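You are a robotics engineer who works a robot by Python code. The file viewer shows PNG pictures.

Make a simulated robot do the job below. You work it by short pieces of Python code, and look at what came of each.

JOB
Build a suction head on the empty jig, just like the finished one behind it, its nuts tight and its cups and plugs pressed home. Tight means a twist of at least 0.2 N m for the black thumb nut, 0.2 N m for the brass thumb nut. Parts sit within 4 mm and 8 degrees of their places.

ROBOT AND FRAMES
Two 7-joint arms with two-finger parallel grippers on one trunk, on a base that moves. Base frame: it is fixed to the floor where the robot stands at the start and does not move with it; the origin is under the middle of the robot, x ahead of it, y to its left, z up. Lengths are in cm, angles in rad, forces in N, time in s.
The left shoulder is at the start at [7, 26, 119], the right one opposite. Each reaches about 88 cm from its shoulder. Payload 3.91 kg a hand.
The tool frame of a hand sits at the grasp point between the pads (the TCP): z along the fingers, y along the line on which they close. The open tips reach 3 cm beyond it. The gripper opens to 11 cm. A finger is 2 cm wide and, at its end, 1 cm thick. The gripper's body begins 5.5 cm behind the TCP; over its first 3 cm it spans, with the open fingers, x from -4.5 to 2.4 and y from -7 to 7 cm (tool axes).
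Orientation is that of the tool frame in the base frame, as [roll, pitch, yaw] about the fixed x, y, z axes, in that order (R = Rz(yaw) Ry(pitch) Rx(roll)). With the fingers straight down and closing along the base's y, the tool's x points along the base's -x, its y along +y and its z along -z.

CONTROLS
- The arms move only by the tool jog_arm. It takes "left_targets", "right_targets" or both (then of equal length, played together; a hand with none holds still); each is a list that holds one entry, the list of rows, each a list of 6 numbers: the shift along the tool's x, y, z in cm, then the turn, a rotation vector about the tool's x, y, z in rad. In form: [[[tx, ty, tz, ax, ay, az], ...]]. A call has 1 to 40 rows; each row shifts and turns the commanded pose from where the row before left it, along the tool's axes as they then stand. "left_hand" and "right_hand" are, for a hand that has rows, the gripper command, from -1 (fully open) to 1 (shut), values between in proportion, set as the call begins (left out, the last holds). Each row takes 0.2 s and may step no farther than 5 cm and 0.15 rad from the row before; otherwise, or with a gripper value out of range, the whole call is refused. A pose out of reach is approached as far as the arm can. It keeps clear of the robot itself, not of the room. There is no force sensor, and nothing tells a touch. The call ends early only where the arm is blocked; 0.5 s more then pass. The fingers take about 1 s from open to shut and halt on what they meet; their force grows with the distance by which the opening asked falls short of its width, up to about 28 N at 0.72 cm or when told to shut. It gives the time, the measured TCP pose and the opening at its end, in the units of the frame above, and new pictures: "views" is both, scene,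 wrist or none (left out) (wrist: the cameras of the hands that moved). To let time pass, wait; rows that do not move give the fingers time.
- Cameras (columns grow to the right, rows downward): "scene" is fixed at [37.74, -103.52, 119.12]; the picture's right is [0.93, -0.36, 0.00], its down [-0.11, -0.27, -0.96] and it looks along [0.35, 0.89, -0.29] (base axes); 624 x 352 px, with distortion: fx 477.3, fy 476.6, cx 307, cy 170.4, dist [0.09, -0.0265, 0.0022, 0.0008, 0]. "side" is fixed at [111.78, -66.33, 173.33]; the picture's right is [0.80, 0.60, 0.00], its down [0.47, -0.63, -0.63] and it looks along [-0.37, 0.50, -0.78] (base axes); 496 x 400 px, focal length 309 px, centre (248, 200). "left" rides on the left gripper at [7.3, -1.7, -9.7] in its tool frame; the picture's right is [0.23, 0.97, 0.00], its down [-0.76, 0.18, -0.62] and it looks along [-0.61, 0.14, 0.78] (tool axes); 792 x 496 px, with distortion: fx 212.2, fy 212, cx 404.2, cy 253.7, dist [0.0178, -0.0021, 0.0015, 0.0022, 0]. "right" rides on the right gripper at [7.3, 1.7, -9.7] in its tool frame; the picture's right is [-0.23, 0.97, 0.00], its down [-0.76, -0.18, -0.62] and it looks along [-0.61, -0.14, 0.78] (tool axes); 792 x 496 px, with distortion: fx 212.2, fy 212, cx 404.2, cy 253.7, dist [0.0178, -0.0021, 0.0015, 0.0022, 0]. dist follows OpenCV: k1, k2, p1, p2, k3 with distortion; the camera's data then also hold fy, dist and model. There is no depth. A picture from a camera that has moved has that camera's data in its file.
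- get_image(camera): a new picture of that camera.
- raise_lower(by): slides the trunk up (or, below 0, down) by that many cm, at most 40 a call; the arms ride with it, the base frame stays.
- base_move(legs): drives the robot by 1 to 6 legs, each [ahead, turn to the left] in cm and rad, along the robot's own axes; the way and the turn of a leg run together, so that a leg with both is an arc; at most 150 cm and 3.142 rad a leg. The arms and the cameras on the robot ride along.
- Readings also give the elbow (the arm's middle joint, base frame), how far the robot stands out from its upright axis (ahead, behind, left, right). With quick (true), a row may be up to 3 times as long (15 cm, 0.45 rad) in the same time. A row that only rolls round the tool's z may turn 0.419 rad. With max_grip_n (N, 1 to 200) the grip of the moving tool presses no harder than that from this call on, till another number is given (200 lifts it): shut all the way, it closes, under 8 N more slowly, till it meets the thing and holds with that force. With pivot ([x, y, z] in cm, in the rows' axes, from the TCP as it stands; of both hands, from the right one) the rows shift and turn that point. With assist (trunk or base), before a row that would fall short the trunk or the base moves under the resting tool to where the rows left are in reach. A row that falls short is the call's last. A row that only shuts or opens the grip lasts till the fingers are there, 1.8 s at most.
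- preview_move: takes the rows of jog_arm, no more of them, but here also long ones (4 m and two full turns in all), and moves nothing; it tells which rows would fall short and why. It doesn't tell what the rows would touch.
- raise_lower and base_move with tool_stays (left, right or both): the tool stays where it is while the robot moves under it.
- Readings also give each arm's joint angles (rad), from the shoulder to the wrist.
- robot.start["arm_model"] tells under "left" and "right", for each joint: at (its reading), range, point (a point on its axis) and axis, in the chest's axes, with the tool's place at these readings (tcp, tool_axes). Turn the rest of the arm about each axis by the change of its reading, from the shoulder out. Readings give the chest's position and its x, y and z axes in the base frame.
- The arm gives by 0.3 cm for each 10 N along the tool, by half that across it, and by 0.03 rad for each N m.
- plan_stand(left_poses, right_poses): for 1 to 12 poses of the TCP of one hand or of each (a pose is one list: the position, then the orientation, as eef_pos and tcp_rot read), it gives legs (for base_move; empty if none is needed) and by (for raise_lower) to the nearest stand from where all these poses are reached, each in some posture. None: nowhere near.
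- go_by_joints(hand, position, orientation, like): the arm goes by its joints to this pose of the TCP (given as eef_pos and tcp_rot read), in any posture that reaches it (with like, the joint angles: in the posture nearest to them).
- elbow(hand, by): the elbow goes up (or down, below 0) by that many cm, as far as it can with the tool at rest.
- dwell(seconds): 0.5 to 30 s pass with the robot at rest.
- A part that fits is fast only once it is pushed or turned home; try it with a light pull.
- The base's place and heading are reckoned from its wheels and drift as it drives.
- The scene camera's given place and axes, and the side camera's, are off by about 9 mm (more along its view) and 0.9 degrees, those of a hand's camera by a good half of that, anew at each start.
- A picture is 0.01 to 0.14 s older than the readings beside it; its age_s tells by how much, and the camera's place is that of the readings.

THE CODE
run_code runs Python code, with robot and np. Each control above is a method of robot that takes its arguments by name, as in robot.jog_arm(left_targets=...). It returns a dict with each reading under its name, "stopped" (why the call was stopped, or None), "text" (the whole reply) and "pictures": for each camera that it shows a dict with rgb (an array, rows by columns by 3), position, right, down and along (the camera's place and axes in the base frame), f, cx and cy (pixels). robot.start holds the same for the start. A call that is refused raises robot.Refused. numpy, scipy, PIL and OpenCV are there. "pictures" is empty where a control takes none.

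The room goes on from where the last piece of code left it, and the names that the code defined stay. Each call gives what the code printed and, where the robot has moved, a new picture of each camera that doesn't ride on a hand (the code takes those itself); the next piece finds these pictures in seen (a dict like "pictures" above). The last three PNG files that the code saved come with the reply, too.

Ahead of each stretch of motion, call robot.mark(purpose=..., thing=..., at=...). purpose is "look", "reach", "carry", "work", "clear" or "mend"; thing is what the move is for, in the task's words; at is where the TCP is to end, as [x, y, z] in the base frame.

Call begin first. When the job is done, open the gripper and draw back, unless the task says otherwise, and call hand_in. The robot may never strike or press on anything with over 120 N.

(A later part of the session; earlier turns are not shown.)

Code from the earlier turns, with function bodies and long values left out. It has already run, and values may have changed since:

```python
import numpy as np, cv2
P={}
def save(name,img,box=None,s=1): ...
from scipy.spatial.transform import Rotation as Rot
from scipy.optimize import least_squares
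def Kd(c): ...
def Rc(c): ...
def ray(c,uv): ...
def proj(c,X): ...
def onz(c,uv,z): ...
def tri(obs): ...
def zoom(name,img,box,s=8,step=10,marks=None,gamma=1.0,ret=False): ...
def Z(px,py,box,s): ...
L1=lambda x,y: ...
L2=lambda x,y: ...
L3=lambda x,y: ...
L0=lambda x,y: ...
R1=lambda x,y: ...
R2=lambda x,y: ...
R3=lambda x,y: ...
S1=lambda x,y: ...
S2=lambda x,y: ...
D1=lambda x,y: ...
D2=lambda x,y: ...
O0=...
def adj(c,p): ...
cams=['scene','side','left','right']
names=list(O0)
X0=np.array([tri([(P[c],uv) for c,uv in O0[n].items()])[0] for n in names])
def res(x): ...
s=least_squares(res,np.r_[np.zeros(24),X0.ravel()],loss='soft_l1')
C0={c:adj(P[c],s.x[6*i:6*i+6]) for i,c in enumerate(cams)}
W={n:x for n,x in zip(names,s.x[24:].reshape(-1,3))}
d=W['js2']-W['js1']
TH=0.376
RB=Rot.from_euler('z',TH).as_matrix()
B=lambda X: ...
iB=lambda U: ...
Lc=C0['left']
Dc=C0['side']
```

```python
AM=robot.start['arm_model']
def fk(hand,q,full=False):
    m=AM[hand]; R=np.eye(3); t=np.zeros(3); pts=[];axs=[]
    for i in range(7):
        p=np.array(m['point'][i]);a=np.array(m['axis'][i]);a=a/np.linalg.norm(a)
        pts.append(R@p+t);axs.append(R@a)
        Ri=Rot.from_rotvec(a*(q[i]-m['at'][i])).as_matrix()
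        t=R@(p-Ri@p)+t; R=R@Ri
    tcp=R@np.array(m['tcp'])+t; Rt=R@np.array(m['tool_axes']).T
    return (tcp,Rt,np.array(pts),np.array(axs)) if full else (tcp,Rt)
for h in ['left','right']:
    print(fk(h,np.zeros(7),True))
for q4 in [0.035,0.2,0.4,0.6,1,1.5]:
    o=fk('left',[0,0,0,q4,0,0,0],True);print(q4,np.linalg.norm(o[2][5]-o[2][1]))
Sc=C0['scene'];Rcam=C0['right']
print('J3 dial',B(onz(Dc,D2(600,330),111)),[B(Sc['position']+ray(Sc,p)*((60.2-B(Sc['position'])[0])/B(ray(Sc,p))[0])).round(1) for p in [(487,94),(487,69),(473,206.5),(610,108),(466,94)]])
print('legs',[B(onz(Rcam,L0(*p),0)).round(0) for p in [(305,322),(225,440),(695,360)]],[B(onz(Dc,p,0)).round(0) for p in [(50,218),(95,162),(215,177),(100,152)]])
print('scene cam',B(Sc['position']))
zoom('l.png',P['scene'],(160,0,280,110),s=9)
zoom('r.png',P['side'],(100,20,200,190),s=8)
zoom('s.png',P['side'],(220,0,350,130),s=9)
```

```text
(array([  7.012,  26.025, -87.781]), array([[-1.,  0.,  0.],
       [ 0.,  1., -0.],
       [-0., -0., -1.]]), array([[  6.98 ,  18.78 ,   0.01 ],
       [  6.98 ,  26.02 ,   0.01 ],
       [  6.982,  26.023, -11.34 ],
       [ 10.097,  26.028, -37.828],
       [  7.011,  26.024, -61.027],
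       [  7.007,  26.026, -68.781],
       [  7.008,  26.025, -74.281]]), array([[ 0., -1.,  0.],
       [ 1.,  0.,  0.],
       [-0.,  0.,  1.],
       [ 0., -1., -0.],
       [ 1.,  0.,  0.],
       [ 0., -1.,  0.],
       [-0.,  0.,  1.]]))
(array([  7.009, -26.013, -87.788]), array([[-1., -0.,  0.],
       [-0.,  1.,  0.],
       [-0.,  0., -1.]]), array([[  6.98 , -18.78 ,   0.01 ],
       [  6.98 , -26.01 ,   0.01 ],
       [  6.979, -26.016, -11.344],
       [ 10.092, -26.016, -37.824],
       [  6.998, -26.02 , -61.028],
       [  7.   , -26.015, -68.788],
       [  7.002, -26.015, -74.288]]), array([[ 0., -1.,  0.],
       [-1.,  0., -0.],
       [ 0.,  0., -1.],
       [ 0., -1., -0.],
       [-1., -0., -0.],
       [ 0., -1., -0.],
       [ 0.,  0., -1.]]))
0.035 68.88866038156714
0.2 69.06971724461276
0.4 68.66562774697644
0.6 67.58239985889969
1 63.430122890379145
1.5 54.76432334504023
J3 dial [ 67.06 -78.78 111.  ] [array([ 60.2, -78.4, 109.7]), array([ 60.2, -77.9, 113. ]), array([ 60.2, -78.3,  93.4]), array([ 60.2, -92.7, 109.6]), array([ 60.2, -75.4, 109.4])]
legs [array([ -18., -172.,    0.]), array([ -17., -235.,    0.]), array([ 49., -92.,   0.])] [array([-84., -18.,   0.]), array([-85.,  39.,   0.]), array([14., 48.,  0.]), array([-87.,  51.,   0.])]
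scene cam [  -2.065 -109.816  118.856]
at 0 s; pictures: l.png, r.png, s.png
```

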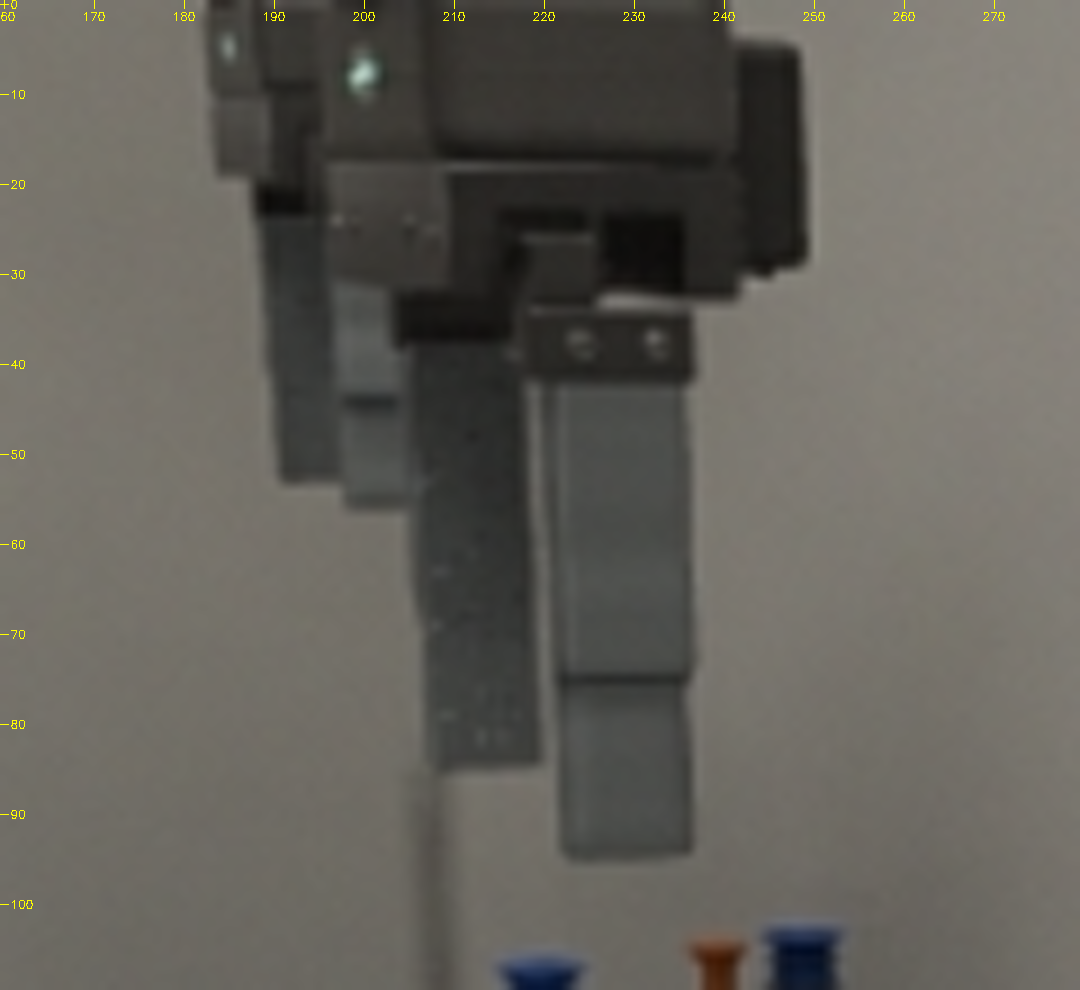

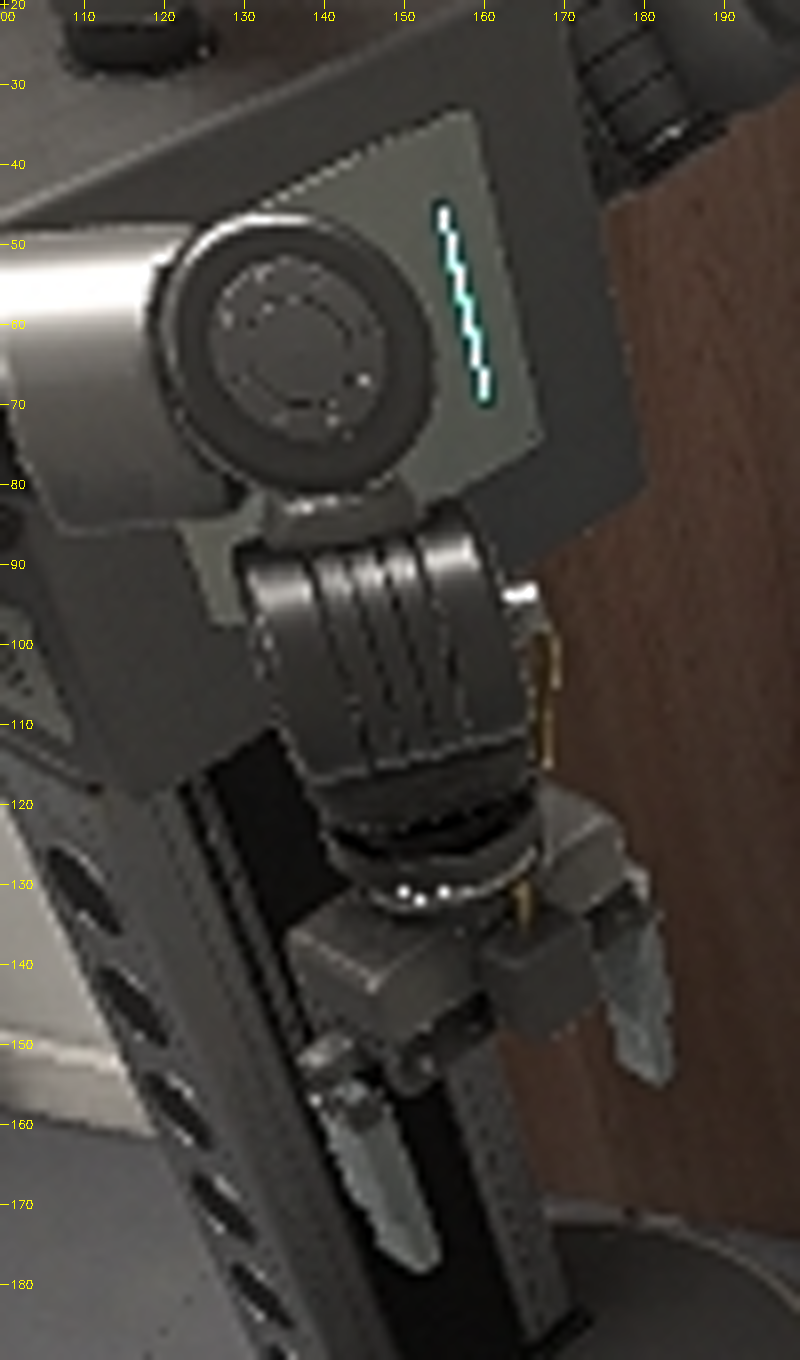

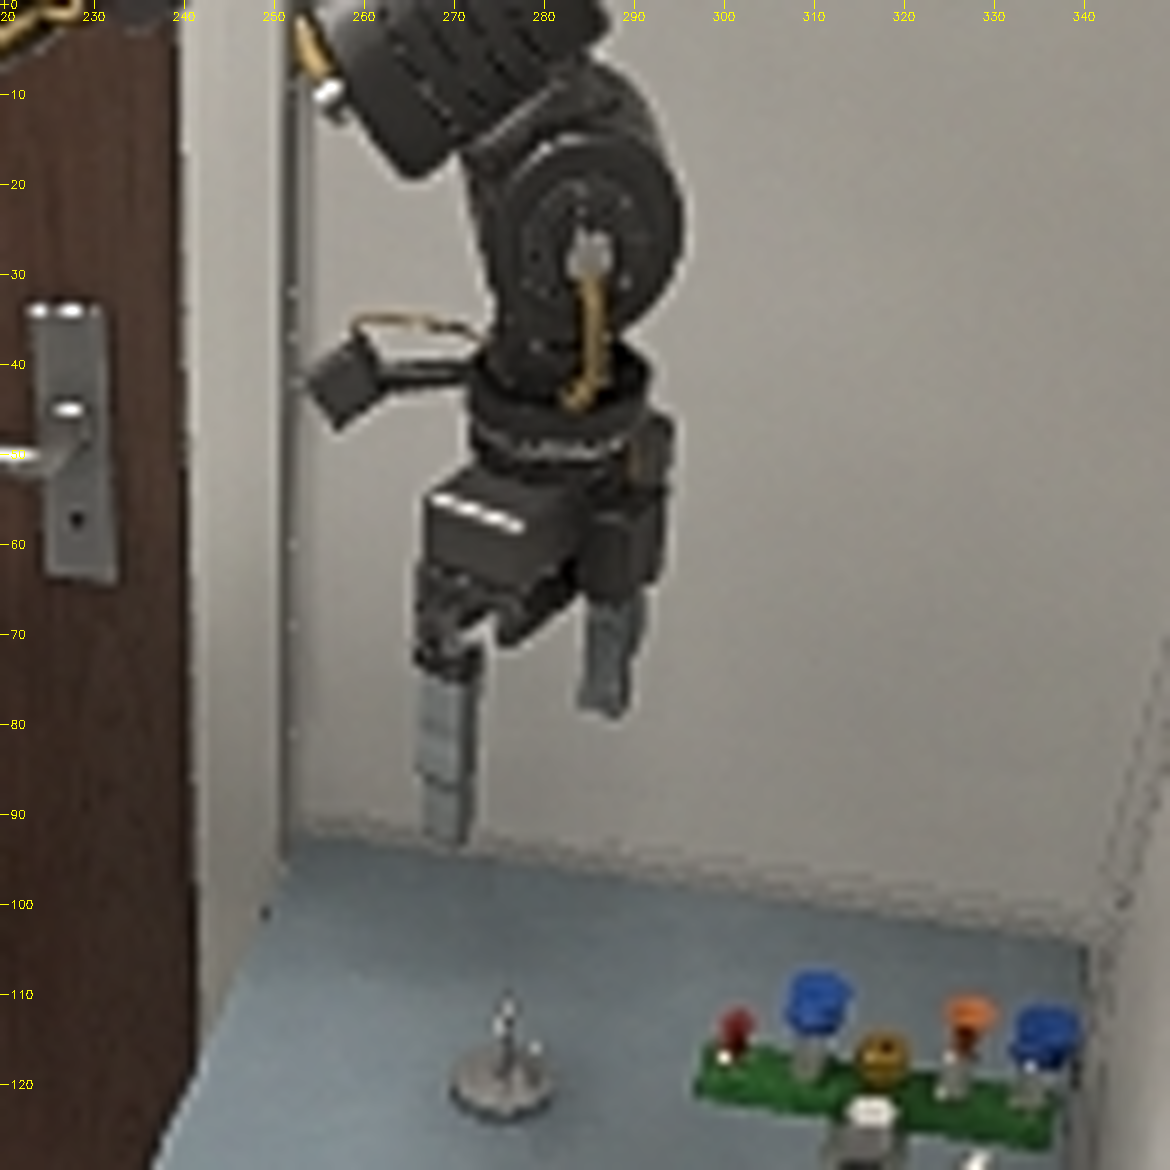

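```python
Rz=lambda a:Rot.from_euler('z',a).as_matrix()
def Rtool(phi,tilt=0.):
    # tool down, tool x (camera side) toward angle phi; tilt about tool y
    R=np.array([[np.cos(phi),np.sin(phi),0],[np.sin(phi),-np.cos(phi),0],[0,0,-1.]]).T
    return R@Rot.from_euler('y',tilt).as_matrix()
def ik(hand,p,R,q0,it=100):
    q=np.array(q0,float); rg=np.array(AM[hand]['range'])
    for k in range(it):
        t,Rt,pts,ax=fk(hand,q,True)
        e=np.r_[(p-t),20*Rot.from_matrix(R@Rt.T).as_rotvec()]
        if np.linalg.norm(e)<1e-2: return q
        J=np.r_[np.cross(ax,t-pts).T,20*ax.T]
        for _ in range(3):
            dq=J.T@np.linalg.solve(J@J.T+1.0*np.eye(6),e)
            bad=((q<=rg[:,0]+1e-6)&(dq<0))|((q>=rg[:,1]-1e-6)&(dq>0))
            if not bad.any(): break
            J=J.copy();J[:,bad]=0
        dq*=min(1,.3/np.abs(dq).max())
        q=np.clip(q+dq,rg[:,0],rg[:,1])
    return None
def seg(a,b,n=8): return np.linspace(a,b,n)
OBS=[(p,4.8) for p in seg([63.8,-78.2,90],[63.8,-78.2,109.7],10)]+[(p,4.0) for p in seg([63.8,-78.2,109.7],[63.8,-104,109.7],12)]
CARD=np.array([[69.7+15*s,v,80+26.4*s] for s in np.linspace(0,1,16) for v in np.linspace(-54.7,-12.6,22)])
def clear(hand,q,base,cz):
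    t,Rt,pts,ax=fk(hand,q,True)
    Rb=Rz(base[2]);o=np.array([base[0],base[1],cz]); pts=pts@Rb.T+o
    S=[(p,6.) for p in seg(pts[1],pts[3])]+[(p,5.) for p in seg(pts[3],pts[4])]+[(p,4.8) for p in seg(pts[4],pts[5],3)]
    Pp=np.array([s[0] for s in S]);r=np.array([s[1] for s in S])
    toy=min((np.linalg.norm(Pp-p,axis=1)-r-rr).min() for p,rr in OBS)
    card=(np.linalg.norm(Pp[:,None]-CARD[None],axis=2).min(1)-r).min()
    return toy,card,(91-Pp[:,0]-r).min(),pts[3]
rng=np.random.default_rng(0)
def sols(hand,U,R,base,cz,n=14):
    Rb=Rz(base[2]);o=np.array([base[0],base[1],cz]); out=[]
    for k in range(n):
        q0=np.array(AM[hand]['at'])+rng.normal(0,1,7)*[.5,.5,.6,.2,.6,.6,2]; rg=np.array(AM[hand]['range']);q0=np.clip(q0,rg[:,0],rg[:,1])
        q=ik(hand,Rb.T@(np.array(U)-o),Rb.T@R,q0,60)
        if q is not None: out.append(q)
    return out
T={'nutB2':([84.2,-71.2,83.6],np.pi),'green':([77.5,-76.5,83.2],np.pi/2),'nutB1':([77,-59.5,83.6],-np.pi/2),'black':([48.5,-70.5,83.2],-np.pi/2),'cupfar':([66,11,96],np.pi),'jig':([58.9,2.2,88],np.pi)}
for base,cz in [((18,-20,.44),118.9),((20,-22,.35),118.9),((20,-22,.35),112)]:
    print(base,cz)
    for n,(U,ph) in T.items():
        ss=sols('right',U,Rtool(ph),base,cz)
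        ss.sort(key=lambda q:q[4])
        print(' ',n,len(ss))
        for q in ss[:1]+ss[len(ss)//2:len(ss)//2+1]+ss[-1:]:
            c=clear('right',q,base,cz);print('    ',q.round(2),np.round(c[:3],1),c[3].round(0))
```

```text
(18, -20, 0.44) 118.9
  nutB2 12
     [ 1.69  1.3  -2.21  1.02 -1.13  0.29  1.78] [3.  9.8 2. ] [ 62. -68. 119.]
     [ 1.89  1.26 -2.57  1.08 -0.98  0.39  1.9 ] [4.2 9.2 2. ] [ 62. -67. 120.]
     [-1.15  2.26 -0.53  1.22  0.24  0.6   2.74] [ 8.2 10.5  2. ] [ 68. -58. 126.]
  green 0
  nutB1 14
     [ 1.24  1.45 -1.51  1.66 -1.31 -0.06  0.64] [0.8 2.1 8.7] [ 58. -71. 117.]
     [ 2.09  1.39 -2.56  1.7  -1.09  0.03  0.72] [3.8 2.1 9.2] [ 59. -70. 121.]
     [ 2.1   1.39 -2.57  1.7  -1.09  0.03  0.72] [3.9 2.1 9.2] [ 59. -70. 121.]
  black 13
     [ 1.72  2.33 -1.96  2.2  -1.41 -0.25  0.31] [ 6.1 28.6 36.9] [ 27. -77. 114.]
     [ 1.69  2.32 -1.96  2.2  -1.38 -0.24  0.31] [ 6.1 28.6 36.9] [ 27. -77. 115.]
     [ 1.38  2.24 -1.97  2.21 -1.05 -0.22  0.33] [ 6.2 28.6 37. ] [ 30. -78. 122.]
  cupfar 1
     [ 1.87 -0.34 -2.12  0.99 -1.16  0.58 -2.9 ] [37.2 26.5 20.2] [ 59. -13. 128.]
     [ 1.87 -0.34 -2.12  0.99 -1.16  0.58 -2.9 ] [37.2 26.5 20.2] [ 59. -13. 128.]
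     [ 1.87 -0.34 -2.12  0.99 -1.16  0.58 -2.9 ] [37.2 26.5 20.2] [ 59. -13. 128.]
  jig 1
     [ 1.94 -0.23 -2.3   1.67 -0.73  0.29 -2.39] [37.2 22.3 22.9] [ 62. -16. 130.]
     [ 1.94 -0.23 -2.3   1.67 -0.73  0.29 -2.39] [37.2 22.3 22.9] [ 62. -16. 130.]
     [ 1.94 -0.23 -2.3   1.67 -0.73  0.29 -2.39] [37.2 22.3 22.9] [ 62. -16. 130.]
(20, -22, 0.35) 118.9
  nutB2 14
     [ 1.6   1.23 -2.02  1.13 -1.19  0.18  1.85] [ 0.1 10.6  2. ] [ 62. -71. 118.]
     [ 1.79  1.19 -2.36  1.18 -1.05  0.29  1.95] [2.1 9.9 2. ] [ 62. -71. 120.]
     [ 1.89  1.16 -2.57  1.21 -0.94  0.35  2.03] [3.2 9.6 2. ] [ 63. -70. 122.]
  green 4
     [ 1.27  1.45 -1.58  1.27 -1.27  0.06 -2.97] [-5.2 17.4  8.6] [ 55. -77. 117.]
     [ 2.03  1.4  -2.57  1.33 -1.06  0.2  -2.85] [-3.  17.   8.7] [ 56. -76. 120.]
     [ 2.04  1.4  -2.57  1.33 -1.06  0.2  -2.85] [-3.  17.   8.7] [ 56. -76. 120.]
  nutB1 14
     [ 1.69  1.29 -2.07  1.75 -1.19 -0.03  0.79] [0.5 2.1 8.8] [ 60. -73. 119.]
     [ 1.96  1.23 -2.47  1.77 -1.03  0.03  0.84] [3.5 2.1 9.2] [ 61. -72. 122.]
     [ 2.02  1.2  -2.57  1.77 -0.98  0.04  0.86] [4.5 2.1 9.2] [ 61. -71. 123.]
  black 13
     [ 1.8   2.22 -2.03  2.32 -1.46 -0.29  0.46] [ 5.6 28.6 36.5] [ 28. -81. 113.]
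     [ 1.73  2.2  -2.02  2.32 -1.39 -0.29  0.46] [ 5.6 28.6 36.5] [ 28. -81. 114.]
     [ 0.03  2.02 -1.43  2.32 -0.16 -0.29  0.46] [ 5.6 28.6 36.5] [ 48. -77. 132.]
  cupfar 0
  jig 0
(20, -22, 0.35) 112
  nutB2 13
     [ 1.86  1.25 -2.12  1.18 -1.35  0.19  1.84] [-2.5 10.6  2. ] [ 61. -72. 115.]
     [ 2.1   1.19 -2.56  1.25 -1.16  0.33  1.96] [0.1 9.6 2. ] [ 61. -71. 118.]
     [-0.89  2.07  0.18  1.32 -0.88  0.47  2.12] [3.2 9.  2. ] [ 62. -69. 121.]
  green 3
     [ 2.32  1.44 -2.57  1.35 -1.35  0.14 -2.91] [-6.4 17.3  8.7] [ 54. -77. 115.]
     [ 2.32  1.44 -2.57  1.35 -1.35  0.14 -2.91] [-6.4 17.3  8.7] [ 54. -77. 115.]
     [ 2.32  1.44 -2.57  1.35 -1.35  0.14 -2.91] [-6.4 17.3  8.7] [ 54. -77. 115.]
  nutB1 14
     [ 2.12  1.28 -2.37  1.83 -1.27  0.08  0.85] [-1.   2.1  9.2] [ 59. -73. 117.]
     [ 2.24  1.24 -2.56  1.84 -1.18  0.11  0.87] [0.6 2.1 9.2] [ 59. -73. 119.]
     [ 2.24  1.23 -2.57  1.84 -1.18  0.11  0.87] [0.6 2.1 9.2] [ 59. -73. 119.]
  black 12
     [ 1.53  2.2  -1.67  2.44 -1.47 -0.08  0.58] [ 6.8 28.6 37.1] [ 28. -81. 113.]
     [ 1.38  2.19 -1.64  2.43 -1.34 -0.1   0.57] [ 6.7 28.6 37.1] [ 29. -81. 115.]
     [ 1.16  2.19 -1.6   2.43 -1.15 -0.11  0.56] [ 6.6 28.6 37. ] [ 30. -81. 120.]
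  cupfar 0
  jig 1
     [ 2.17 -0.4  -2.32  1.6  -0.56  0.52 -2.3 ] [33.6 22.3 27.3] [ 57. -18. 129.]
     [ 2.17 -0.4  -2.32  1.6  -0.56  0.52 -2.3 ] [33.6 22.3 27.3] [ 57. -18. 129.]
     [ 2.17 -0.4  -2.32  1.6  -0.56  0.52 -2.3 ] [33.6 22.3 27.3] [ 57. -18. 129.]
at 0 s; pictures: none, as the robot has not moved
```

```python
def sols(hand,U,R,base,cz,n=14):
    # joint 7 left free here
    Rb=Rz(base[2]);o=np.array([base[0],base[1],cz]); out=[]
    keep=AM[hand]['range'][6]; AM[hand]['range'][6]=[-20,20]
    for k in range(n):
        q0=np.array(AM[hand]['at'])+rng.normal(0,1,7)*[.5,.5,.6,.2,.6,.6,1]; rg=np.array(AM[hand]['range']);q0=np.clip(q0,rg[:,0],rg[:,1])
        q=ik(hand,Rb.T@(np.array(U)-o),Rb.T@R,q0,60)
        if q is not None: q[6]=(q[6]+np.pi)%(2*np.pi)-np.pi; out.append(q)
    AM[hand]['range'][6]=keep
    return out
T={'nutB2':([84.2,-71.2,83.6],np.pi),'green':([77.5,-76.5,83.2],np.pi/2),'nutB1':([77,-59.5,83.6],-np.pi/2),'black':([48.5,-70.5,83.2],-np.pi/2),'rack':([60.6,-26,86],np.pi),'beam':([54,-31.6,83.2],np.pi/2),'cupfar':([51.7,11,96],np.pi),'jig':([58.9,2.2,88],np.pi)}
for base,cz in [((17,-55,-.35),118.9),((19,-60,-.15),118.9),((17,-52,-.52),118.9)]:
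    print(base,cz,'shoulder',(np.array(base[:2])+Rz(base[2])[:2,:2]@[7,26]).round(1))
    for n,(U,ph) in T.items():
        ss=sols('left',U,Rtool(ph),base,cz)
        ss.sort(key=lambda q:q[4])
        print(' ',n,len(ss))
        for q in ss[:1]+ss[len(ss)//2:len(ss)//2+1]+ss[-1:]:
            c=clear('left',q,base,cz);print('    ',q.round(2),np.round(c[:3],1),c[3].round(0))
```

```text
(17, -55, -0.35) 118.9 shoulder [ 32.5 -33. ]
  nutB2 0
  green 14
     [ 1.48 -0.4  -2.41  0.34 -1.14  0.7   1.29] [-2.6 17.4  8.7] [ 58. -60. 114.]
     [ 1.61 -0.33 -2.57  0.7  -0.8   0.74  1.67] [-1.4 17.4  8.7] [ 61. -58. 118.]
     [ 1.61 -0.33 -2.57  0.7  -0.8   0.74  1.67] [-1.4 17.4  8.7] [ 61. -58. 118.]
  nutB1 14
     [ 1.41  0.31 -1.59  1.29 -1.47 -0.12 -1.81] [13.3  2.1  8.1] [ 70. -38. 113.]
     [ 1.67  0.24 -2.13  1.41 -1.06  0.18 -1.61] [12.3  2.1  9.2] [ 70. -40. 121.]
     [ 1.84  0.09 -2.57  1.48 -0.62  0.34 -1.37] [12.2  2.1  9.2] [ 68. -44. 127.]
  black 14
     [ 1.43 -0.14 -1.76  1.86 -1.45 -0.18 -0.79] [ 5.6 15.4 21. ] [ 64. -53. 113.]
     [ 1.62 -0.2  -1.98  1.89 -1.15 -0.08 -0.73] [ 6.2 19.1 21.7] [ 63. -55. 120.]
     [ 1.81 -0.3  -2.2   1.92 -0.84 -0.   -0.65] [ 6.9 24.9 24.5] [ 61. -58. 125.]
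  rack 14
     [ 1.29  1.32 -1.52  2.39 -1.47 -0.21  2.98] [42.7 15.5 23.8] [ 56.  -3. 116.]
     [ 1.89  1.26 -2.3   2.39 -1.21 -0.23  2.97] [42.7 15.5 23.7] [ 58.  -5. 121.]
     [ 2.07  1.19 -2.57  2.38 -1.07 -0.24  2.96] [42.7 15.5 23.6] [ 58.  -6. 124.]
  beam 0
  cupfar 13
     [ 1.26  2.11 -1.39  1.66 -1.47  0.15  1.48] [45.  35.7 34.2] [ 29.   4. 125.]
     [ 1.2   2.12 -1.39  1.67 -1.41  0.18  1.5 ] [45.  35.7 34.2] [ 29.   4. 126.]
     [ 1.1   2.13 -1.38  1.68 -1.33  0.22  1.52] [45.  35.7 34.2] [ 30.   4. 127.]
  jig 13
     [ 1.67  1.92 -1.78  1.79 -1.47 -0.06  1.79] [45.  22.3 27. ] [ 36.   5. 117.]
     [ 1.61  1.91 -1.75  1.79 -1.44 -0.04  1.8 ] [45.  22.3 27. ] [ 36.   5. 118.]
     [ 0.89  1.92 -1.39  1.84 -1.07  0.09  1.89] [45.  22.3 27.3] [ 38.   4. 126.]
(19, -60, -0.15) 118.9 shoulder [ 29.8 -35.3]
  nutB2 0
  green 0
  nutB1 14
     [ 1.42  0.14 -1.6   1.21 -1.47 -0.12 -1.93] [13.3  2.1  8.1] [ 67. -39. 113.]
     [ 1.57  0.12 -1.93  1.29 -1.22  0.1  -1.8 ] [12.5  2.1  9.2] [ 68. -39. 118.]
     [ 1.84 -0.07 -2.56  1.43 -0.58  0.39 -1.43] [11.9  2.1  9.2] [ 66. -45. 126.]
  black 14
     [ 1.42 -0.24 -1.78  1.9  -1.46 -0.19 -0.84] [ 5.7 16.1 21.9] [ 63. -53. 113.]
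     [ 1.62 -0.3  -1.97  1.93 -1.16 -0.1  -0.79] [ 6.2 19.6 22.4] [ 63. -54. 119.]
     [ 1.81 -0.4  -2.17  1.96 -0.85 -0.03 -0.71] [ 6.9 25.1 24.9] [ 60. -57. 125.]
  rack 14
     [ 1.49  1.17 -1.74  2.27 -1.4  -0.18  2.81] [42.7 15.5 24.1] [ 52.  -5. 117.]
     [ 1.99  1.03 -2.48  2.27 -1.01 -0.17  2.82] [42.7 15.5 24.2] [ 55.  -7. 125.]
     [ 2.03  1.   -2.56  2.27 -0.96 -0.17  2.82] [42.7 15.5 24.2] [ 55.  -8. 126.]
  beam 14
     [ 1.38  1.   -1.8   2.5  -1.42 -0.37  1.63] [37.2 19.8 28.5] [ 56.  -9. 114.]
     [ 1.84  0.81 -2.53  2.47 -0.9  -0.44  1.56] [37.3 19.8 24.5] [ 60. -13. 124.]
     [ 1.85  0.8  -2.57  2.47 -0.87 -0.44  1.56] [37.3 19.8 24.3] [ 61. -14. 124.]
  cupfar 8
     [ 0.96  1.85 -1.1   1.48 -1.47  0.17  1.39] [44.7 35.7 34.1] [ 30.   2. 125.]
     [ 0.86  1.87 -1.06  1.49 -1.41  0.21  1.41] [44.7 35.7 34.1] [ 30.   2. 126.]
     [ 0.42  1.98 -0.95  1.56 -1.07  0.38  1.54] [44.7 35.7 34.2] [ 32.   1. 131.]
  jig 13
     [ 1.99  1.65 -2.1   1.61 -1.47 -0.04  1.69] [44.7 22.3 27.1] [ 36.   2. 117.]
     [ 2.    1.65 -2.1   1.61 -1.47 -0.04  1.69] [44.7 22.3 27.1] [ 36.   2. 117.]
     [ 1.57  1.64 -1.73  1.62 -1.41 -0.01  1.7 ] [44.7 22.3 27.1] [ 36.   2. 118.]
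(17, -52, -0.52) 118.9 shoulder [ 36.  -32.9]
  nutB2 14
     [ 1.47 -0.09 -2.06  0.31 -1.31  0.42  2.58] [ 6.5 11.   2. ] [ 65. -57. 114.]
     [ 1.56 -0.02 -2.26  0.64 -1.11  0.54  2.88] [ 7.2 10.2  2. ] [ 67. -54. 117.]
     [ 1.66 -0.03 -2.57  0.84 -0.77  0.68 -3.08] [ 7.1 10.3  2. ] [ 68. -54. 120.]
  green 14
     [ 1.55 -0.09 -2.1   0.74 -1.18  0.37  1.42] [ 0.7 14.8  8.7] [ 66. -57. 117.]
     [ 1.63 -0.1  -2.35  0.87 -0.95  0.52  1.64] [ 0.1 15.6  8.7] [ 66. -57. 119.]
     [ 1.7  -0.14 -2.57  0.97 -0.7   0.62  1.85] [ 0.1 16.2  8.7] [ 65. -57. 121.]
  nutB1 14
     [ 1.45  0.49 -1.68  1.48 -1.4  -0.09 -1.63] [13.3  2.1  8.3] [ 73. -37. 115.]
     [ 1.64  0.45 -2.05  1.54 -1.13  0.08 -1.52] [12.8  2.1  9.2] [ 74. -38. 120.]
     [ 1.82  0.33 -2.44  1.6  -0.78  0.22 -1.37] [12.5  2.1  9.2] [ 72. -42. 126.]
  black 14
     [ 1.42 -0.04 -1.74  1.91 -1.46 -0.19 -0.67] [ 5.  13.5 19. ] [ 66. -55. 113.]
     [ 1.62 -0.1  -1.99  1.94 -1.16 -0.1  -0.61] [ 5.5 17.7 19.9] [ 65. -57. 119.]
     [ 2.01 -0.4  -2.5   1.98 -0.42  0.02 -0.43] [ 7.4 28.6 29.5] [ 56. -63. 131.]
  rack 11
     [ 1.8   1.48 -2.17  2.51 -1.33 -0.28  3.08] [42.6 15.5 23.3] [ 60.  -3. 119.]
     [ 2.15  1.44 -2.57  2.51 -1.25 -0.29  3.07] [42.6 15.5 23.2] [ 60.  -4. 120.]
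     [ 2.14  1.44 -2.57  2.51 -1.25 -0.29  3.07] [42.6 15.5 23.2] [ 60.  -4. 120.]
  beam 0
  cupfar 7
     [ 1.35  2.37 -1.49  1.73 -1.47  0.14  1.46] [43.2 35.7 34.2] [ 29.   4. 125.]
     [ 1.33  2.37 -1.5   1.73 -1.44  0.15  1.47] [43.2 35.7 34.2] [ 29.   4. 125.]
     [ 1.23  2.37 -1.53  1.75 -1.32  0.21  1.5 ] [43.2 35.7 34.2] [ 30.   4. 127.]
  jig 11
     [ 1.63  2.18 -1.74  1.88 -1.47 -0.07  1.8 ] [43.2 22.3 27. ] [ 36.   5. 117.]
     [ 1.51  2.17 -1.73  1.9  -1.37 -0.03  1.81] [43.2 22.3 27. ] [ 36.   5. 120.]
     [ 1.17  2.14 -1.68  1.92 -1.08  0.05  1.87] [43.2 22.3 27.2] [ 38.   4. 126.]
at 0 s; pictures: none, as the robot has not moved
```

```python
r=robot.preview_move(left_targets=[[[5,15,28,0,0,0.3]]]);print(r.keys());print(r['text'])
def pose6(U,R): return list(iB(U))+list(Rot.from_matrix(RB@R).as_euler('xyz'))
r=robot.plan_stand(left_poses=[pose6(U,Rtool(ph)) for U,ph in T.values()]);print(r['text'])
r=robot.plan_stand(right_poses=[pose6(U,Rtool(ph)) for U,ph in T.values()]);print(r['text'])
for u in [46,48,50,52]:
    print('shelf',[B(Sc['position']+ray(Sc,p)*((u-B(Sc['position'])[0])/B(ray(Sc,p))[0])).round(1) for p in [(146,262),(250,345),(112,250),(130,340)]])
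for hand,base,cz in [('left',(20,-52,-.7),134),('left',(20,-56,-.5),130),('right',(20,-20,.8),132)]:
    print(hand,base,cz,'shoulder',(np.array(base[:2])+Rz(base[2])[:2,:2]@[7,26 if hand=='left' else -26]).round(1))
    for n,(U,ph) in T.items():
        ss=sols(hand,U,Rtool(ph),base,cz)
        ss.sort(key=lambda q:q[4])
        print(' ',n,len(ss))
        for q in ss[:1]+ss[len(ss)//2:len(ss)//2+1]+ss[-1:]:
            c=clear(hand,q,base,cz);print('    ',q.round(2),np.round(c[:3],1),c[3].round(0))
zoom('l.png',P['scene'],(60,130,360,352),s=4,step=20,gamma=.6)
```

```text
dict_keys(['stopped', 'text', 'every row is in reach', 'pictures'])
every row is in reach
legs: [[0.0, -0.709], [69.15, 0.0], [0.0, 0.709]]
by: 10.0
legs: [[0.0, -0.785], [42.43, 0.0], [0.0, 2.356]]
by: 10.0
shelf [array([46. ,  5.2, 56.7]), array([ 46. , -41.7,  56.5]), array([46. , 29.3, 51.5]), array([46. , 22.2, 23.3])]
shelf [array([48. , 10. , 54.1]), array([ 48. , -38.8,  53.9]), array([48. , 35.1, 48.7]), array([48. , 27.7, 19.4])]
shelf [array([50. , 14.8, 51.5]), array([ 50. , -36. ,  51.3]), array([50. , 40.9, 45.9]), array([50. , 33.2, 15.4])]
shelf [array([52. , 19.6, 48.9]), array([ 52. , -33.1,  48.8]), array([52. , 46.6, 43.1]), array([52. , 38.7, 11.4])]
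left (20, -52, -0.7) 134 shoulder [ 42.1 -36.6]
  nutB2 14
     [ 1.15  0.29 -1.51  0.66 -1.21 -0.19  2.6 ] [12.   7.   0.5] [ 73. -53. 119.]
     [ 1.39  0.23 -2.38  0.92 -0.75  0.32 -3.11] [ 9.5 10.1  2. ] [ 74. -55. 125.]
     [ 1.44  0.19 -2.56  0.97 -0.59  0.38 -2.96] [ 9.3 10.4  2. ] [ 74. -56. 126.]
  green 14
     [ 1.22  0.18 -1.8   0.82 -1.12 -0.06  1.37] [ 4.2 12.4  8. ] [ 71. -56. 120.]
     [ 1.34  0.14 -2.21  0.93 -0.89  0.18  1.64] [ 2.6 14.4  8.7] [ 72. -58. 124.]
     [ 1.44  0.06 -2.57  1.03 -0.6   0.33  1.91] [ 1.8 16.1  8.7] [ 71. -60. 127.]
  nutB1 14
     [ 1.19  0.67 -1.82  1.52 -1.07 -0.27 -1.63] [13.3  2.1  6.9] [ 78. -39. 122.]
     [ 1.38  0.6  -2.2   1.56 -0.83 -0.15 -1.49] [13.3  2.1  6.2] [ 79. -42. 126.]
     [ 1.52  0.48 -2.53  1.59 -0.59 -0.06 -1.34] [13.3  2.1  6.5] [ 78. -47. 130.]
  black 14
     [ 1.01  0.1  -1.76  1.73 -1.42 -0.59 -0.81] [ 2.5 12.9 18. ] [ 67. -56. 113.]
     [ 1.26 -0.01 -2.15  1.78 -1.06 -0.41 -0.67] [ 2.6 17.7 17.6] [ 67. -62. 121.]
     [ 1.49 -0.25 -2.57  1.82 -0.62 -0.28 -0.48] [ 4.  28.2 22.5] [ 62. -68. 129.]
  rack 14
     [-0.51  1.49 -0.63  2.24 -0.56 -0.67  2.57] [42.  14.8 18.9] [ 66.  -8. 128.]
     [ 1.27  1.48 -2.55  2.24 -0.37 -0.66  2.59] [42.  14.8 15.6] [ 69. -11. 130.]
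     [ 1.28  1.48 -2.57  2.24 -0.37 -0.66  2.59] [42.  14.8 15.5] [ 69. -11. 130.]
  beam 14
     [-0.12  1.24 -1.02  2.3  -0.74 -0.95  1.16] [38.  16.8 20.5] [ 65. -10. 119.]
     [ 0.84  1.21 -2.27  2.3  -0.29 -0.95  1.17] [38.  14.1 12.8] [ 72. -17. 122.]
     [ 0.99  1.15 -2.51  2.3  -0.16 -0.95  1.17] [38.  13.5 11.2] [ 74. -19. 123.]
  cupfar 10
     [ 1.54  2.56 -2.05  1.52 -1.07  0.05  1.24] [42.  35.7 34.2] [ 34.   0. 134.]
     [ 1.45  2.53 -2.13  1.55 -0.94  0.11  1.3 ] [42.  35.7 34.1] [ 35.   1. 136.]
     [ 1.41  2.51 -2.17  1.56 -0.87  0.14  1.33] [42.  35.7 34. ] [ 36.   1. 137.]
  jig 12
     [ 1.96  2.54 -2.08  1.58 -1.3  -0.32  1.35] [42.  22.3 27.3] [ 37.  -1. 121.]
     [ 1.82  2.46 -2.2   1.62 -1.1  -0.21  1.44] [42.  22.3 27.3] [ 38.   0. 125.]
     [ 1.48  2.24 -2.44  1.68 -0.62 -0.03  1.67] [42.  22.3 27.1] [ 45.   1. 134.]
left (20, -56, -0.5) 130 shoulder [ 38.6 -36.5]
  nutB2 14
     [ 1.26  0.06 -1.68  0.53 -1.24 -0.04  2.55] [10.8  8.4  1.5] [ 70. -54. 118.]
     [ 1.44  0.04 -2.39  0.84 -0.82  0.41  3.08] [ 8.6 10.4  2. ] [ 71. -55. 123.]
     [ 1.48  0.02 -2.54  0.89 -0.69  0.47 -3.07] [ 8.5 10.5  2. ] [ 71. -56. 124.]
  green 14
     [ 1.25 -0.   -1.69  0.7  -1.25 -0.12  1.21] [ 4.2 12.6  7.7] [ 68. -56. 118.]
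     [ 1.48 -0.08 -2.45  0.96 -0.76  0.37  1.75] [ 1.4 15.9  8.7] [ 69. -59. 124.]
     [ 1.51 -0.11 -2.57  1.   -0.64  0.41  1.85] [ 1.2 16.3  8.7] [ 68. -59. 125.]
  nutB1 14
     [ 1.16  0.53 -1.57  1.45 -1.32 -0.32 -1.76] [13.3  2.1  6.6] [ 74. -37. 116.]
     [ 1.5   0.42 -2.25  1.54 -0.86 -0.05 -1.52] [13.3  2.1  8.6] [ 76. -42. 126.]
     [ 1.63  0.29 -2.57  1.58 -0.59  0.05 -1.36] [13.   2.1  9.2] [ 75. -46. 129.]
  black 14
     [ 1.11 -0.01 -1.81  1.81 -1.46 -0.5  -0.78] [ 3.1 13.1 18.6] [ 66. -56. 113.]
     [ 1.48 -0.22 -2.32  1.88 -0.89 -0.29 -0.61] [ 3.7 21.8 19.7] [ 65. -63. 124.]
     [ 0.13  0.01 -0.94  1.91  0.28 -1.99  2.75] [ 7.6 23.1 37.7] [ 44. -42.  93.]
  rack 14
     [ 1.06  1.48 -1.93  2.28 -0.86 -0.56  2.66] [42.  15.4 21.8] [ 61.  -6. 126.]
     [ 1.57  1.44 -2.52  2.28 -0.76 -0.55  2.67] [42.  15.4 21.8] [ 62.  -7. 128.]
     [ 1.61  1.43 -2.57  2.28 -0.75 -0.55  2.67] [42.  15.4 21.8] [ 63.  -7. 128.]
  beam 14
     [-0.02  1.14 -0.72  2.39 -1.4  -0.82  1.4 ] [37.9 17.4 26.4] [ 56.  -8. 112.]
     [ 1.16  1.18 -2.33  2.38 -0.68 -0.85  1.34] [38.  16.9 17.5] [ 68. -13. 122.]
     [ 1.31  1.11 -2.56  2.38 -0.53 -0.85  1.32] [38.  16.4 15.6] [ 69. -16. 123.]
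  cupfar 11
     [ 1.72  2.36 -1.78  1.47 -1.45 -0.09  1.19] [42.  35.7 34.5] [ 31.   0. 126.]
     [ 1.57  2.33 -1.85  1.51 -1.29  0.02  1.25] [42.  35.7 34.3] [ 32.   1. 129.]
     [ 1.35  2.29 -1.94  1.56 -1.03  0.15  1.36] [42.  35.7 34. ] [ 34.   1. 134.]
  jig 13
     [ 1.97  2.26 -2.11  1.61 -1.36 -0.26  1.47] [42.  22.3 27.3] [ 36.   0. 120.]
     [ 1.82  2.2  -2.15  1.64 -1.2  -0.17  1.52] [42.  22.3 27.2] [ 37.   1. 123.]
     [ 1.61  2.12 -2.18  1.67 -0.99 -0.07  1.61] [42.  22.3 27.1] [ 39.   1. 128.]
right (20, -20, 0.8) 132 shoulder [ 43.5 -33.1]
  nutB2 14
     [ 2.56  2.02 -2.57  0.61 -1.24 -0.17  1.14] [ 5.9 11.8  2. ] [ 64. -62. 118.]
     [ 2.56  2.02 -2.57  0.61 -1.24 -0.17  1.14] [ 5.9 11.8  2. ] [ 64. -62. 118.]
     [ 0.95  1.53 -2.57  1.03  0.05  0.52  2.43] [9.8 9.6 2. ] [ 71. -59. 128.]
  green 14
     [ 2.26  2.11 -2.41  0.72 -1.18 -0.06  2.68] [-0.3 17.4  8.7] [ 59. -65. 119.]
     [ 2.15  2.06 -2.57  0.8  -1.05  0.12  2.85] [ 0.7 17.3  8.2] [ 60. -66. 121.]
     [ 0.44  1.47 -2.56  0.98  0.6   0.4  -1.98] [ 1.5 15.7  8.7] [ 70. -59. 126.]
  nutB1 14
     [ 2.12  2.13 -2.47  1.53 -1.14 -0.26  0.27] [5.4 2.1 8.5] [ 57. -67. 120.]
     [ 2.01  2.06 -2.52  1.55 -1.01 -0.19  0.34] [6.4 2.1 8.5] [ 59. -67. 123.]
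     [ 1.73  1.9  -2.56  1.59 -0.73 -0.07  0.49] [9.3 2.1 8.7] [ 63. -66. 128.]
  black 5
     [ 2.96  1.81  0.75  1.73  1.04 -0.31  0.62] [ 3.4 18.6 18.4] [ 67. -61. 122.]
     [-0.07  1.3  -2.56  1.72  1.1  -0.34  0.64] [ 3.2 17.3 18. ] [ 67. -61. 120.]
     [-0.07  1.3  -2.57  1.72  1.1  -0.34  0.64] [ 3.2 17.3 18. ] [ 67. -61. 120.]
  rack 14
     [ 0.65  1.02 -1.36  2.37 -1.47 -0.74 -2.66] [25.3  6.5  9.7] [ 75. -44. 115.]
     [ 1.39  0.86 -2.48  2.36 -0.76 -0.76 -2.69] [37.3 11.3  4.2] [ 81. -34. 125.]
     [ 1.43  0.82 -2.57  2.36 -0.68 -0.76 -2.7 ] [38.3 11.5  4. ] [ 81. -33. 126.]
  beam 14
     [ 0.59  1.04 -1.68  2.4  -1.15 -1.03 -1.19] [22.9  7.  10.9] [ 74. -46. 114.]
     [ 1.09  0.91 -2.46  2.39 -0.58 -1.05 -1.3 ] [32.5  7.5  6.4] [ 79. -38. 118.]
     [ 1.14  0.87 -2.57  2.39 -0.48 -1.05 -1.32] [34.1  7.8  6. ] [ 79. -36. 119.]
  cupfar 14
     [ 1.41  0.03 -1.69  1.66 -1.46 -0.17 -2.28] [43.4 20.4 16.7] [ 68.  -5. 126.]
     [ 1.65 -0.03 -2.04  1.73 -1.09  0.01 -2.17] [43.4 27.8 18.1] [ 67.  -3. 134.]
     [ 1.79 -0.13 -2.28  1.76 -0.81  0.09 -2.07] [43.4 33.5 21. ] [ 64.  -2. 138.]
  jig 13
     [ 1.33  0.3  -1.88  1.8  -1.25 -0.31 -2.43] [43.4 12.9 10.5] [ 74. -13. 122.]
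     [ 1.46  0.25 -2.1   1.82 -1.05 -0.23 -2.37] [43.4 16.8 11. ] [ 74. -11. 126.]
     [ 1.58  0.16 -2.31  1.84 -0.85 -0.17 -2.3 ] [43.4 21.  12.4] [ 73.  -9. 130.]
at 0 s; pictures: scene, side, l.png
```

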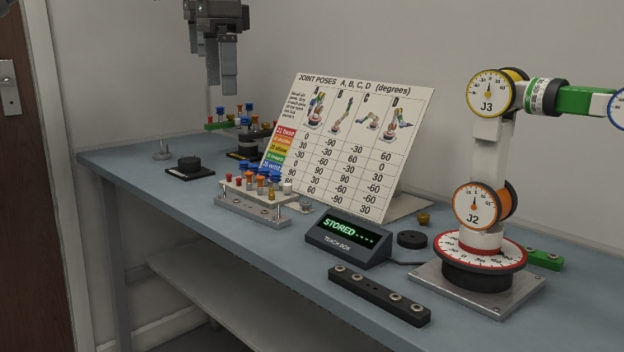

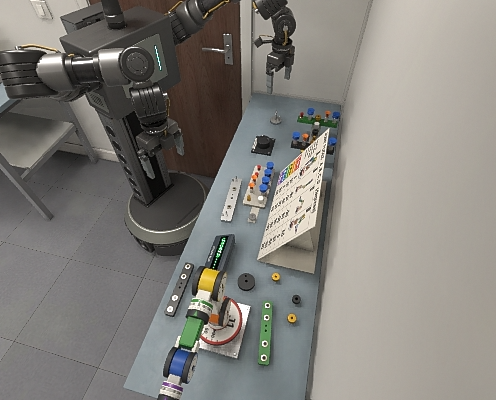

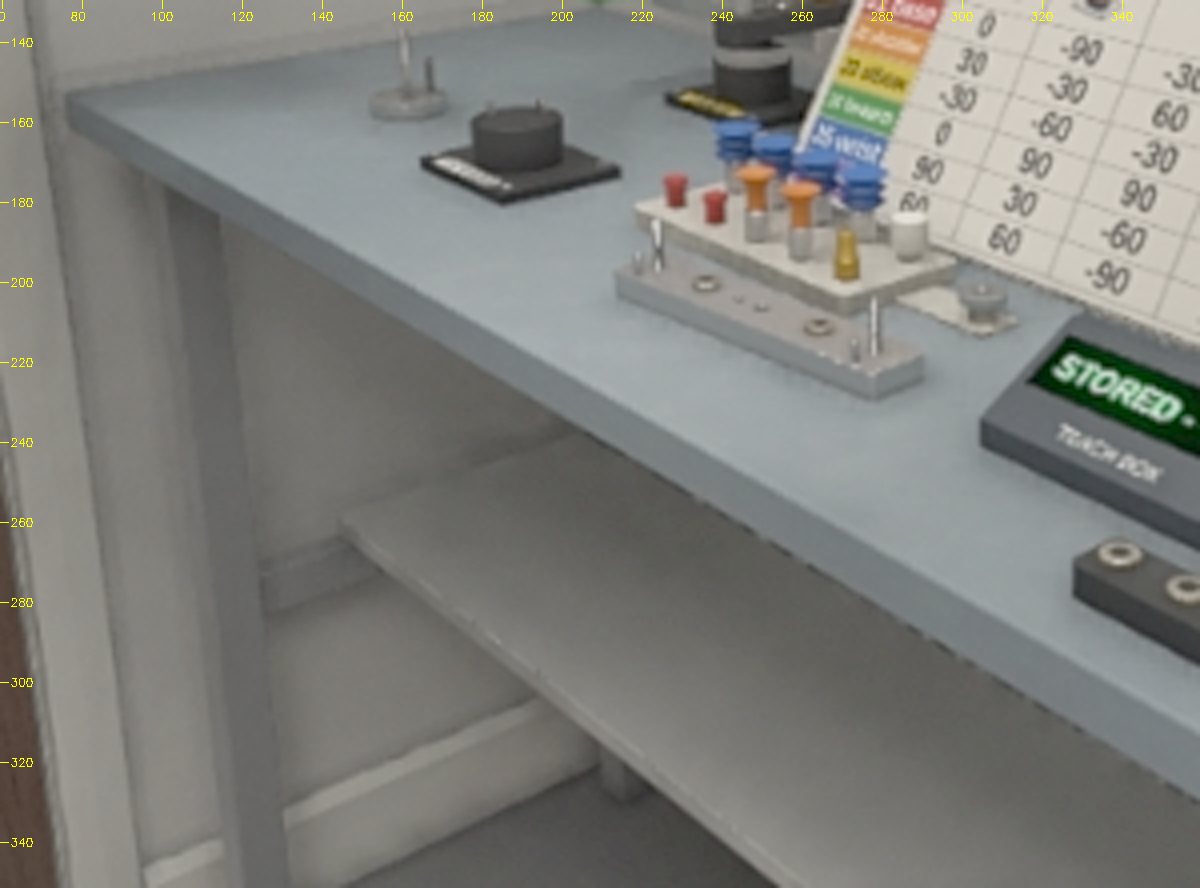

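```python
from scipy.spatial.transform import Slerp
from scipy.ndimage import gaussian_filter1d, map_coordinates, gaussian_filter
D=np.pi/180
tB=np.zeros(3)
B=lambda X:(np.array(X,float)-tB)@RB
iB=lambda U:np.array(U,float)@RB.T+tB
a_,t_=0.23,0.6715
RM=np.array([[np.sin(a_),np.cos(a_),0],[-np.cos(t_)*np.cos(a_),np.cos(t_)*np.sin(a_),-np.sin(t_)],[-np.sin(t_)*np.cos(a_),np.sin(t_)*np.sin(a_),np.cos(t_)]]).T
MT=np.array([7.25,-1.70,-9.75])
def toolpose(pic):
    R=Rc(pic)@RM.T; return pic['position']-R@MT,R
def rpose(r,h='left'): return np.array(r[h+'_eef_pos']),Rot.from_euler('xyz',r[h+'_tcp_rot']).as_matrix()
print(toolpose(P['left']))
CMD={'left':toolpose(P['left']),'right':(np.array([53.05,-27.92,112.15]),Rtool(np.pi))}
LOG=[];V={}
def path(p0,R0,wps,v=4.0,w=0.13,rnd=2.0,acc=1.4):
    ps=[p0]+[x[0] for x in wps]; Rs=[R0]+[x[1] for x in wps]
    L=[max(np.linalg.norm(b-a),Rot.from_matrix(Ra.T@Rb).magnitude()*v/w,1e-4) for a,b,Ra,Rb in zip(ps,ps[1:],Rs,Rs[1:])]
    S=np.r_[0,np.cumsum(L)]; tot=S[-1]
    # speed profile
    n=1
    while True:
        st=np.minimum(v,acc*np.minimum(np.arange(1,n+1),np.arange(n,0,-1))-acc*.3)
        if st.sum()>=tot: break
        n+=1
    s=np.cumsum(st)*tot/st.sum(); s[-1]=tot
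    ps=np.array(ps); sl=Slerp(S,Rot.from_matrix(np.array(Rs))); out=[]
    for x in s:
        h=min(rnd,x,tot-x); xs=np.clip(x+np.linspace(-h,h,9),0,tot)
        out.append((np.array([np.interp(xs,S,ps[:,k]).mean() for k in range(3)]),sl(np.clip(x,0,tot)).as_matrix()))
    return out
def torows(p,R,poses):
    rows=[]
    for q,Q in poses:
        rows.append([float(x) for x in np.r_[R.T@(q-p),Rot.from_matrix(R.T@Q).as_rotvec()]]);p,R=q,Q
    return rows
def gcmd(gap): return float(np.clip(1-gap/5.5,-1,1))
def phi_of(R): x=RB.T@R[:,0]; return np.degrees(np.arctan2(x[1],x[0]))
def report(r,name=None):
    global last
    last=r
    pic=r['pictures'].get('left') or robot.get_image(camera='left')['pictures']['left']
    p,R=toolpose(pic); pic['tp']=(p,R); pic['gap']=r['left_finger_gap']; pic['RB']=RB.copy(); pic['tB']=tB.copy()
    if name: V[name]=pic
    V['last']=pic
    LOG.append((rpose(r),(p,R),CMD['left']))
    e=RB.T@(p-CMD['left'][0]); er=RB.T@Rot.from_matrix(R@CMD['left'][1].T).as_rotvec()
    print(f"[{name}] t={r['time_s']} stop={r['stopped']} tcp={B(p).round(2)} phi={phi_of(R):.1f} err={e.round(2)} rerr={er.round(3)} read-err={(RB.T@(rpose(r)[0]-p)).round(2)} gap={r['left_finger_gap']} q={np.round(r['left_joint angles'],2)} elbow={B(r['left_elbow']).round(0)} cz={r['chest position'][2]}")
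    return pic
def play(poses,gap=None,name=None,extra=0,check=False,**kw):
    rows=torows(*CMD['left'],poses)+[[0.]*6]*extra
    if check:
        t=robot.preview_move(left_targets=[rows[:40]])['text']
        if 'every row is in reach' not in t: print(t); raise RuntimeError('preview')
    for i in range(0,len(rows),40):
        a=dict(left_targets=[rows[i:i+40]],**kw)
        if gap is not None and i==0: a['left_hand']=gcmd(gap)
        r=robot.jog_arm(**a)
        if r['stopped']: print(r['text']); break
    if poses: CMD['left']=poses[-1]
    r['pictures']={}
    pic=report(r,name)
    if r['stopped']: raise RuntimeError('stopped')
    return pic
def wp(U,phi,tilt=0): return (iB(U),RB@Rtool(phi*D,tilt*D))
def go(wps,gap=None,name=None,v=4.0,w=.13,rnd=2.,acc=1.4,extra=0,check=True,**kw):
    return play(path(*CMD['left'],wps,v,w,rnd,acc),gap,name,extra,check,**kw)
def mark(p,t,U): robot.mark(purpose=p,thing=t,at=[float(x) for x in iB(U)])
mark('reach','flange',[60.5,21.3,83.1])
pic=go([wp([60.5,21.3,91.5],180)],gap=8.0,name='f1')
save('l.png',pic,s=2)
```

```text
(array([ 58.13,  25.21, 113.99]), array([[-1.,  0., -0.],
       [ 0.,  1.,  0.],
       [ 0.,  0., -1.]]))
[f1] t=2.6 stop=None tcp=[60.57 20.87 91.59] phi=179.7 err=[ 0.07 -0.43  0.09] rerr=[ 0.007  0.002 -0.004] read-err=[-0.04  0.01  0.04] gap=8.01 q=[ 1.96  0.93 -2.22  1.84 -1.2   0.14  2.8 ] elbow=[ 48.  40. 126.] cz=118.73
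at 3 s; pictures: scene, side, l.png
```

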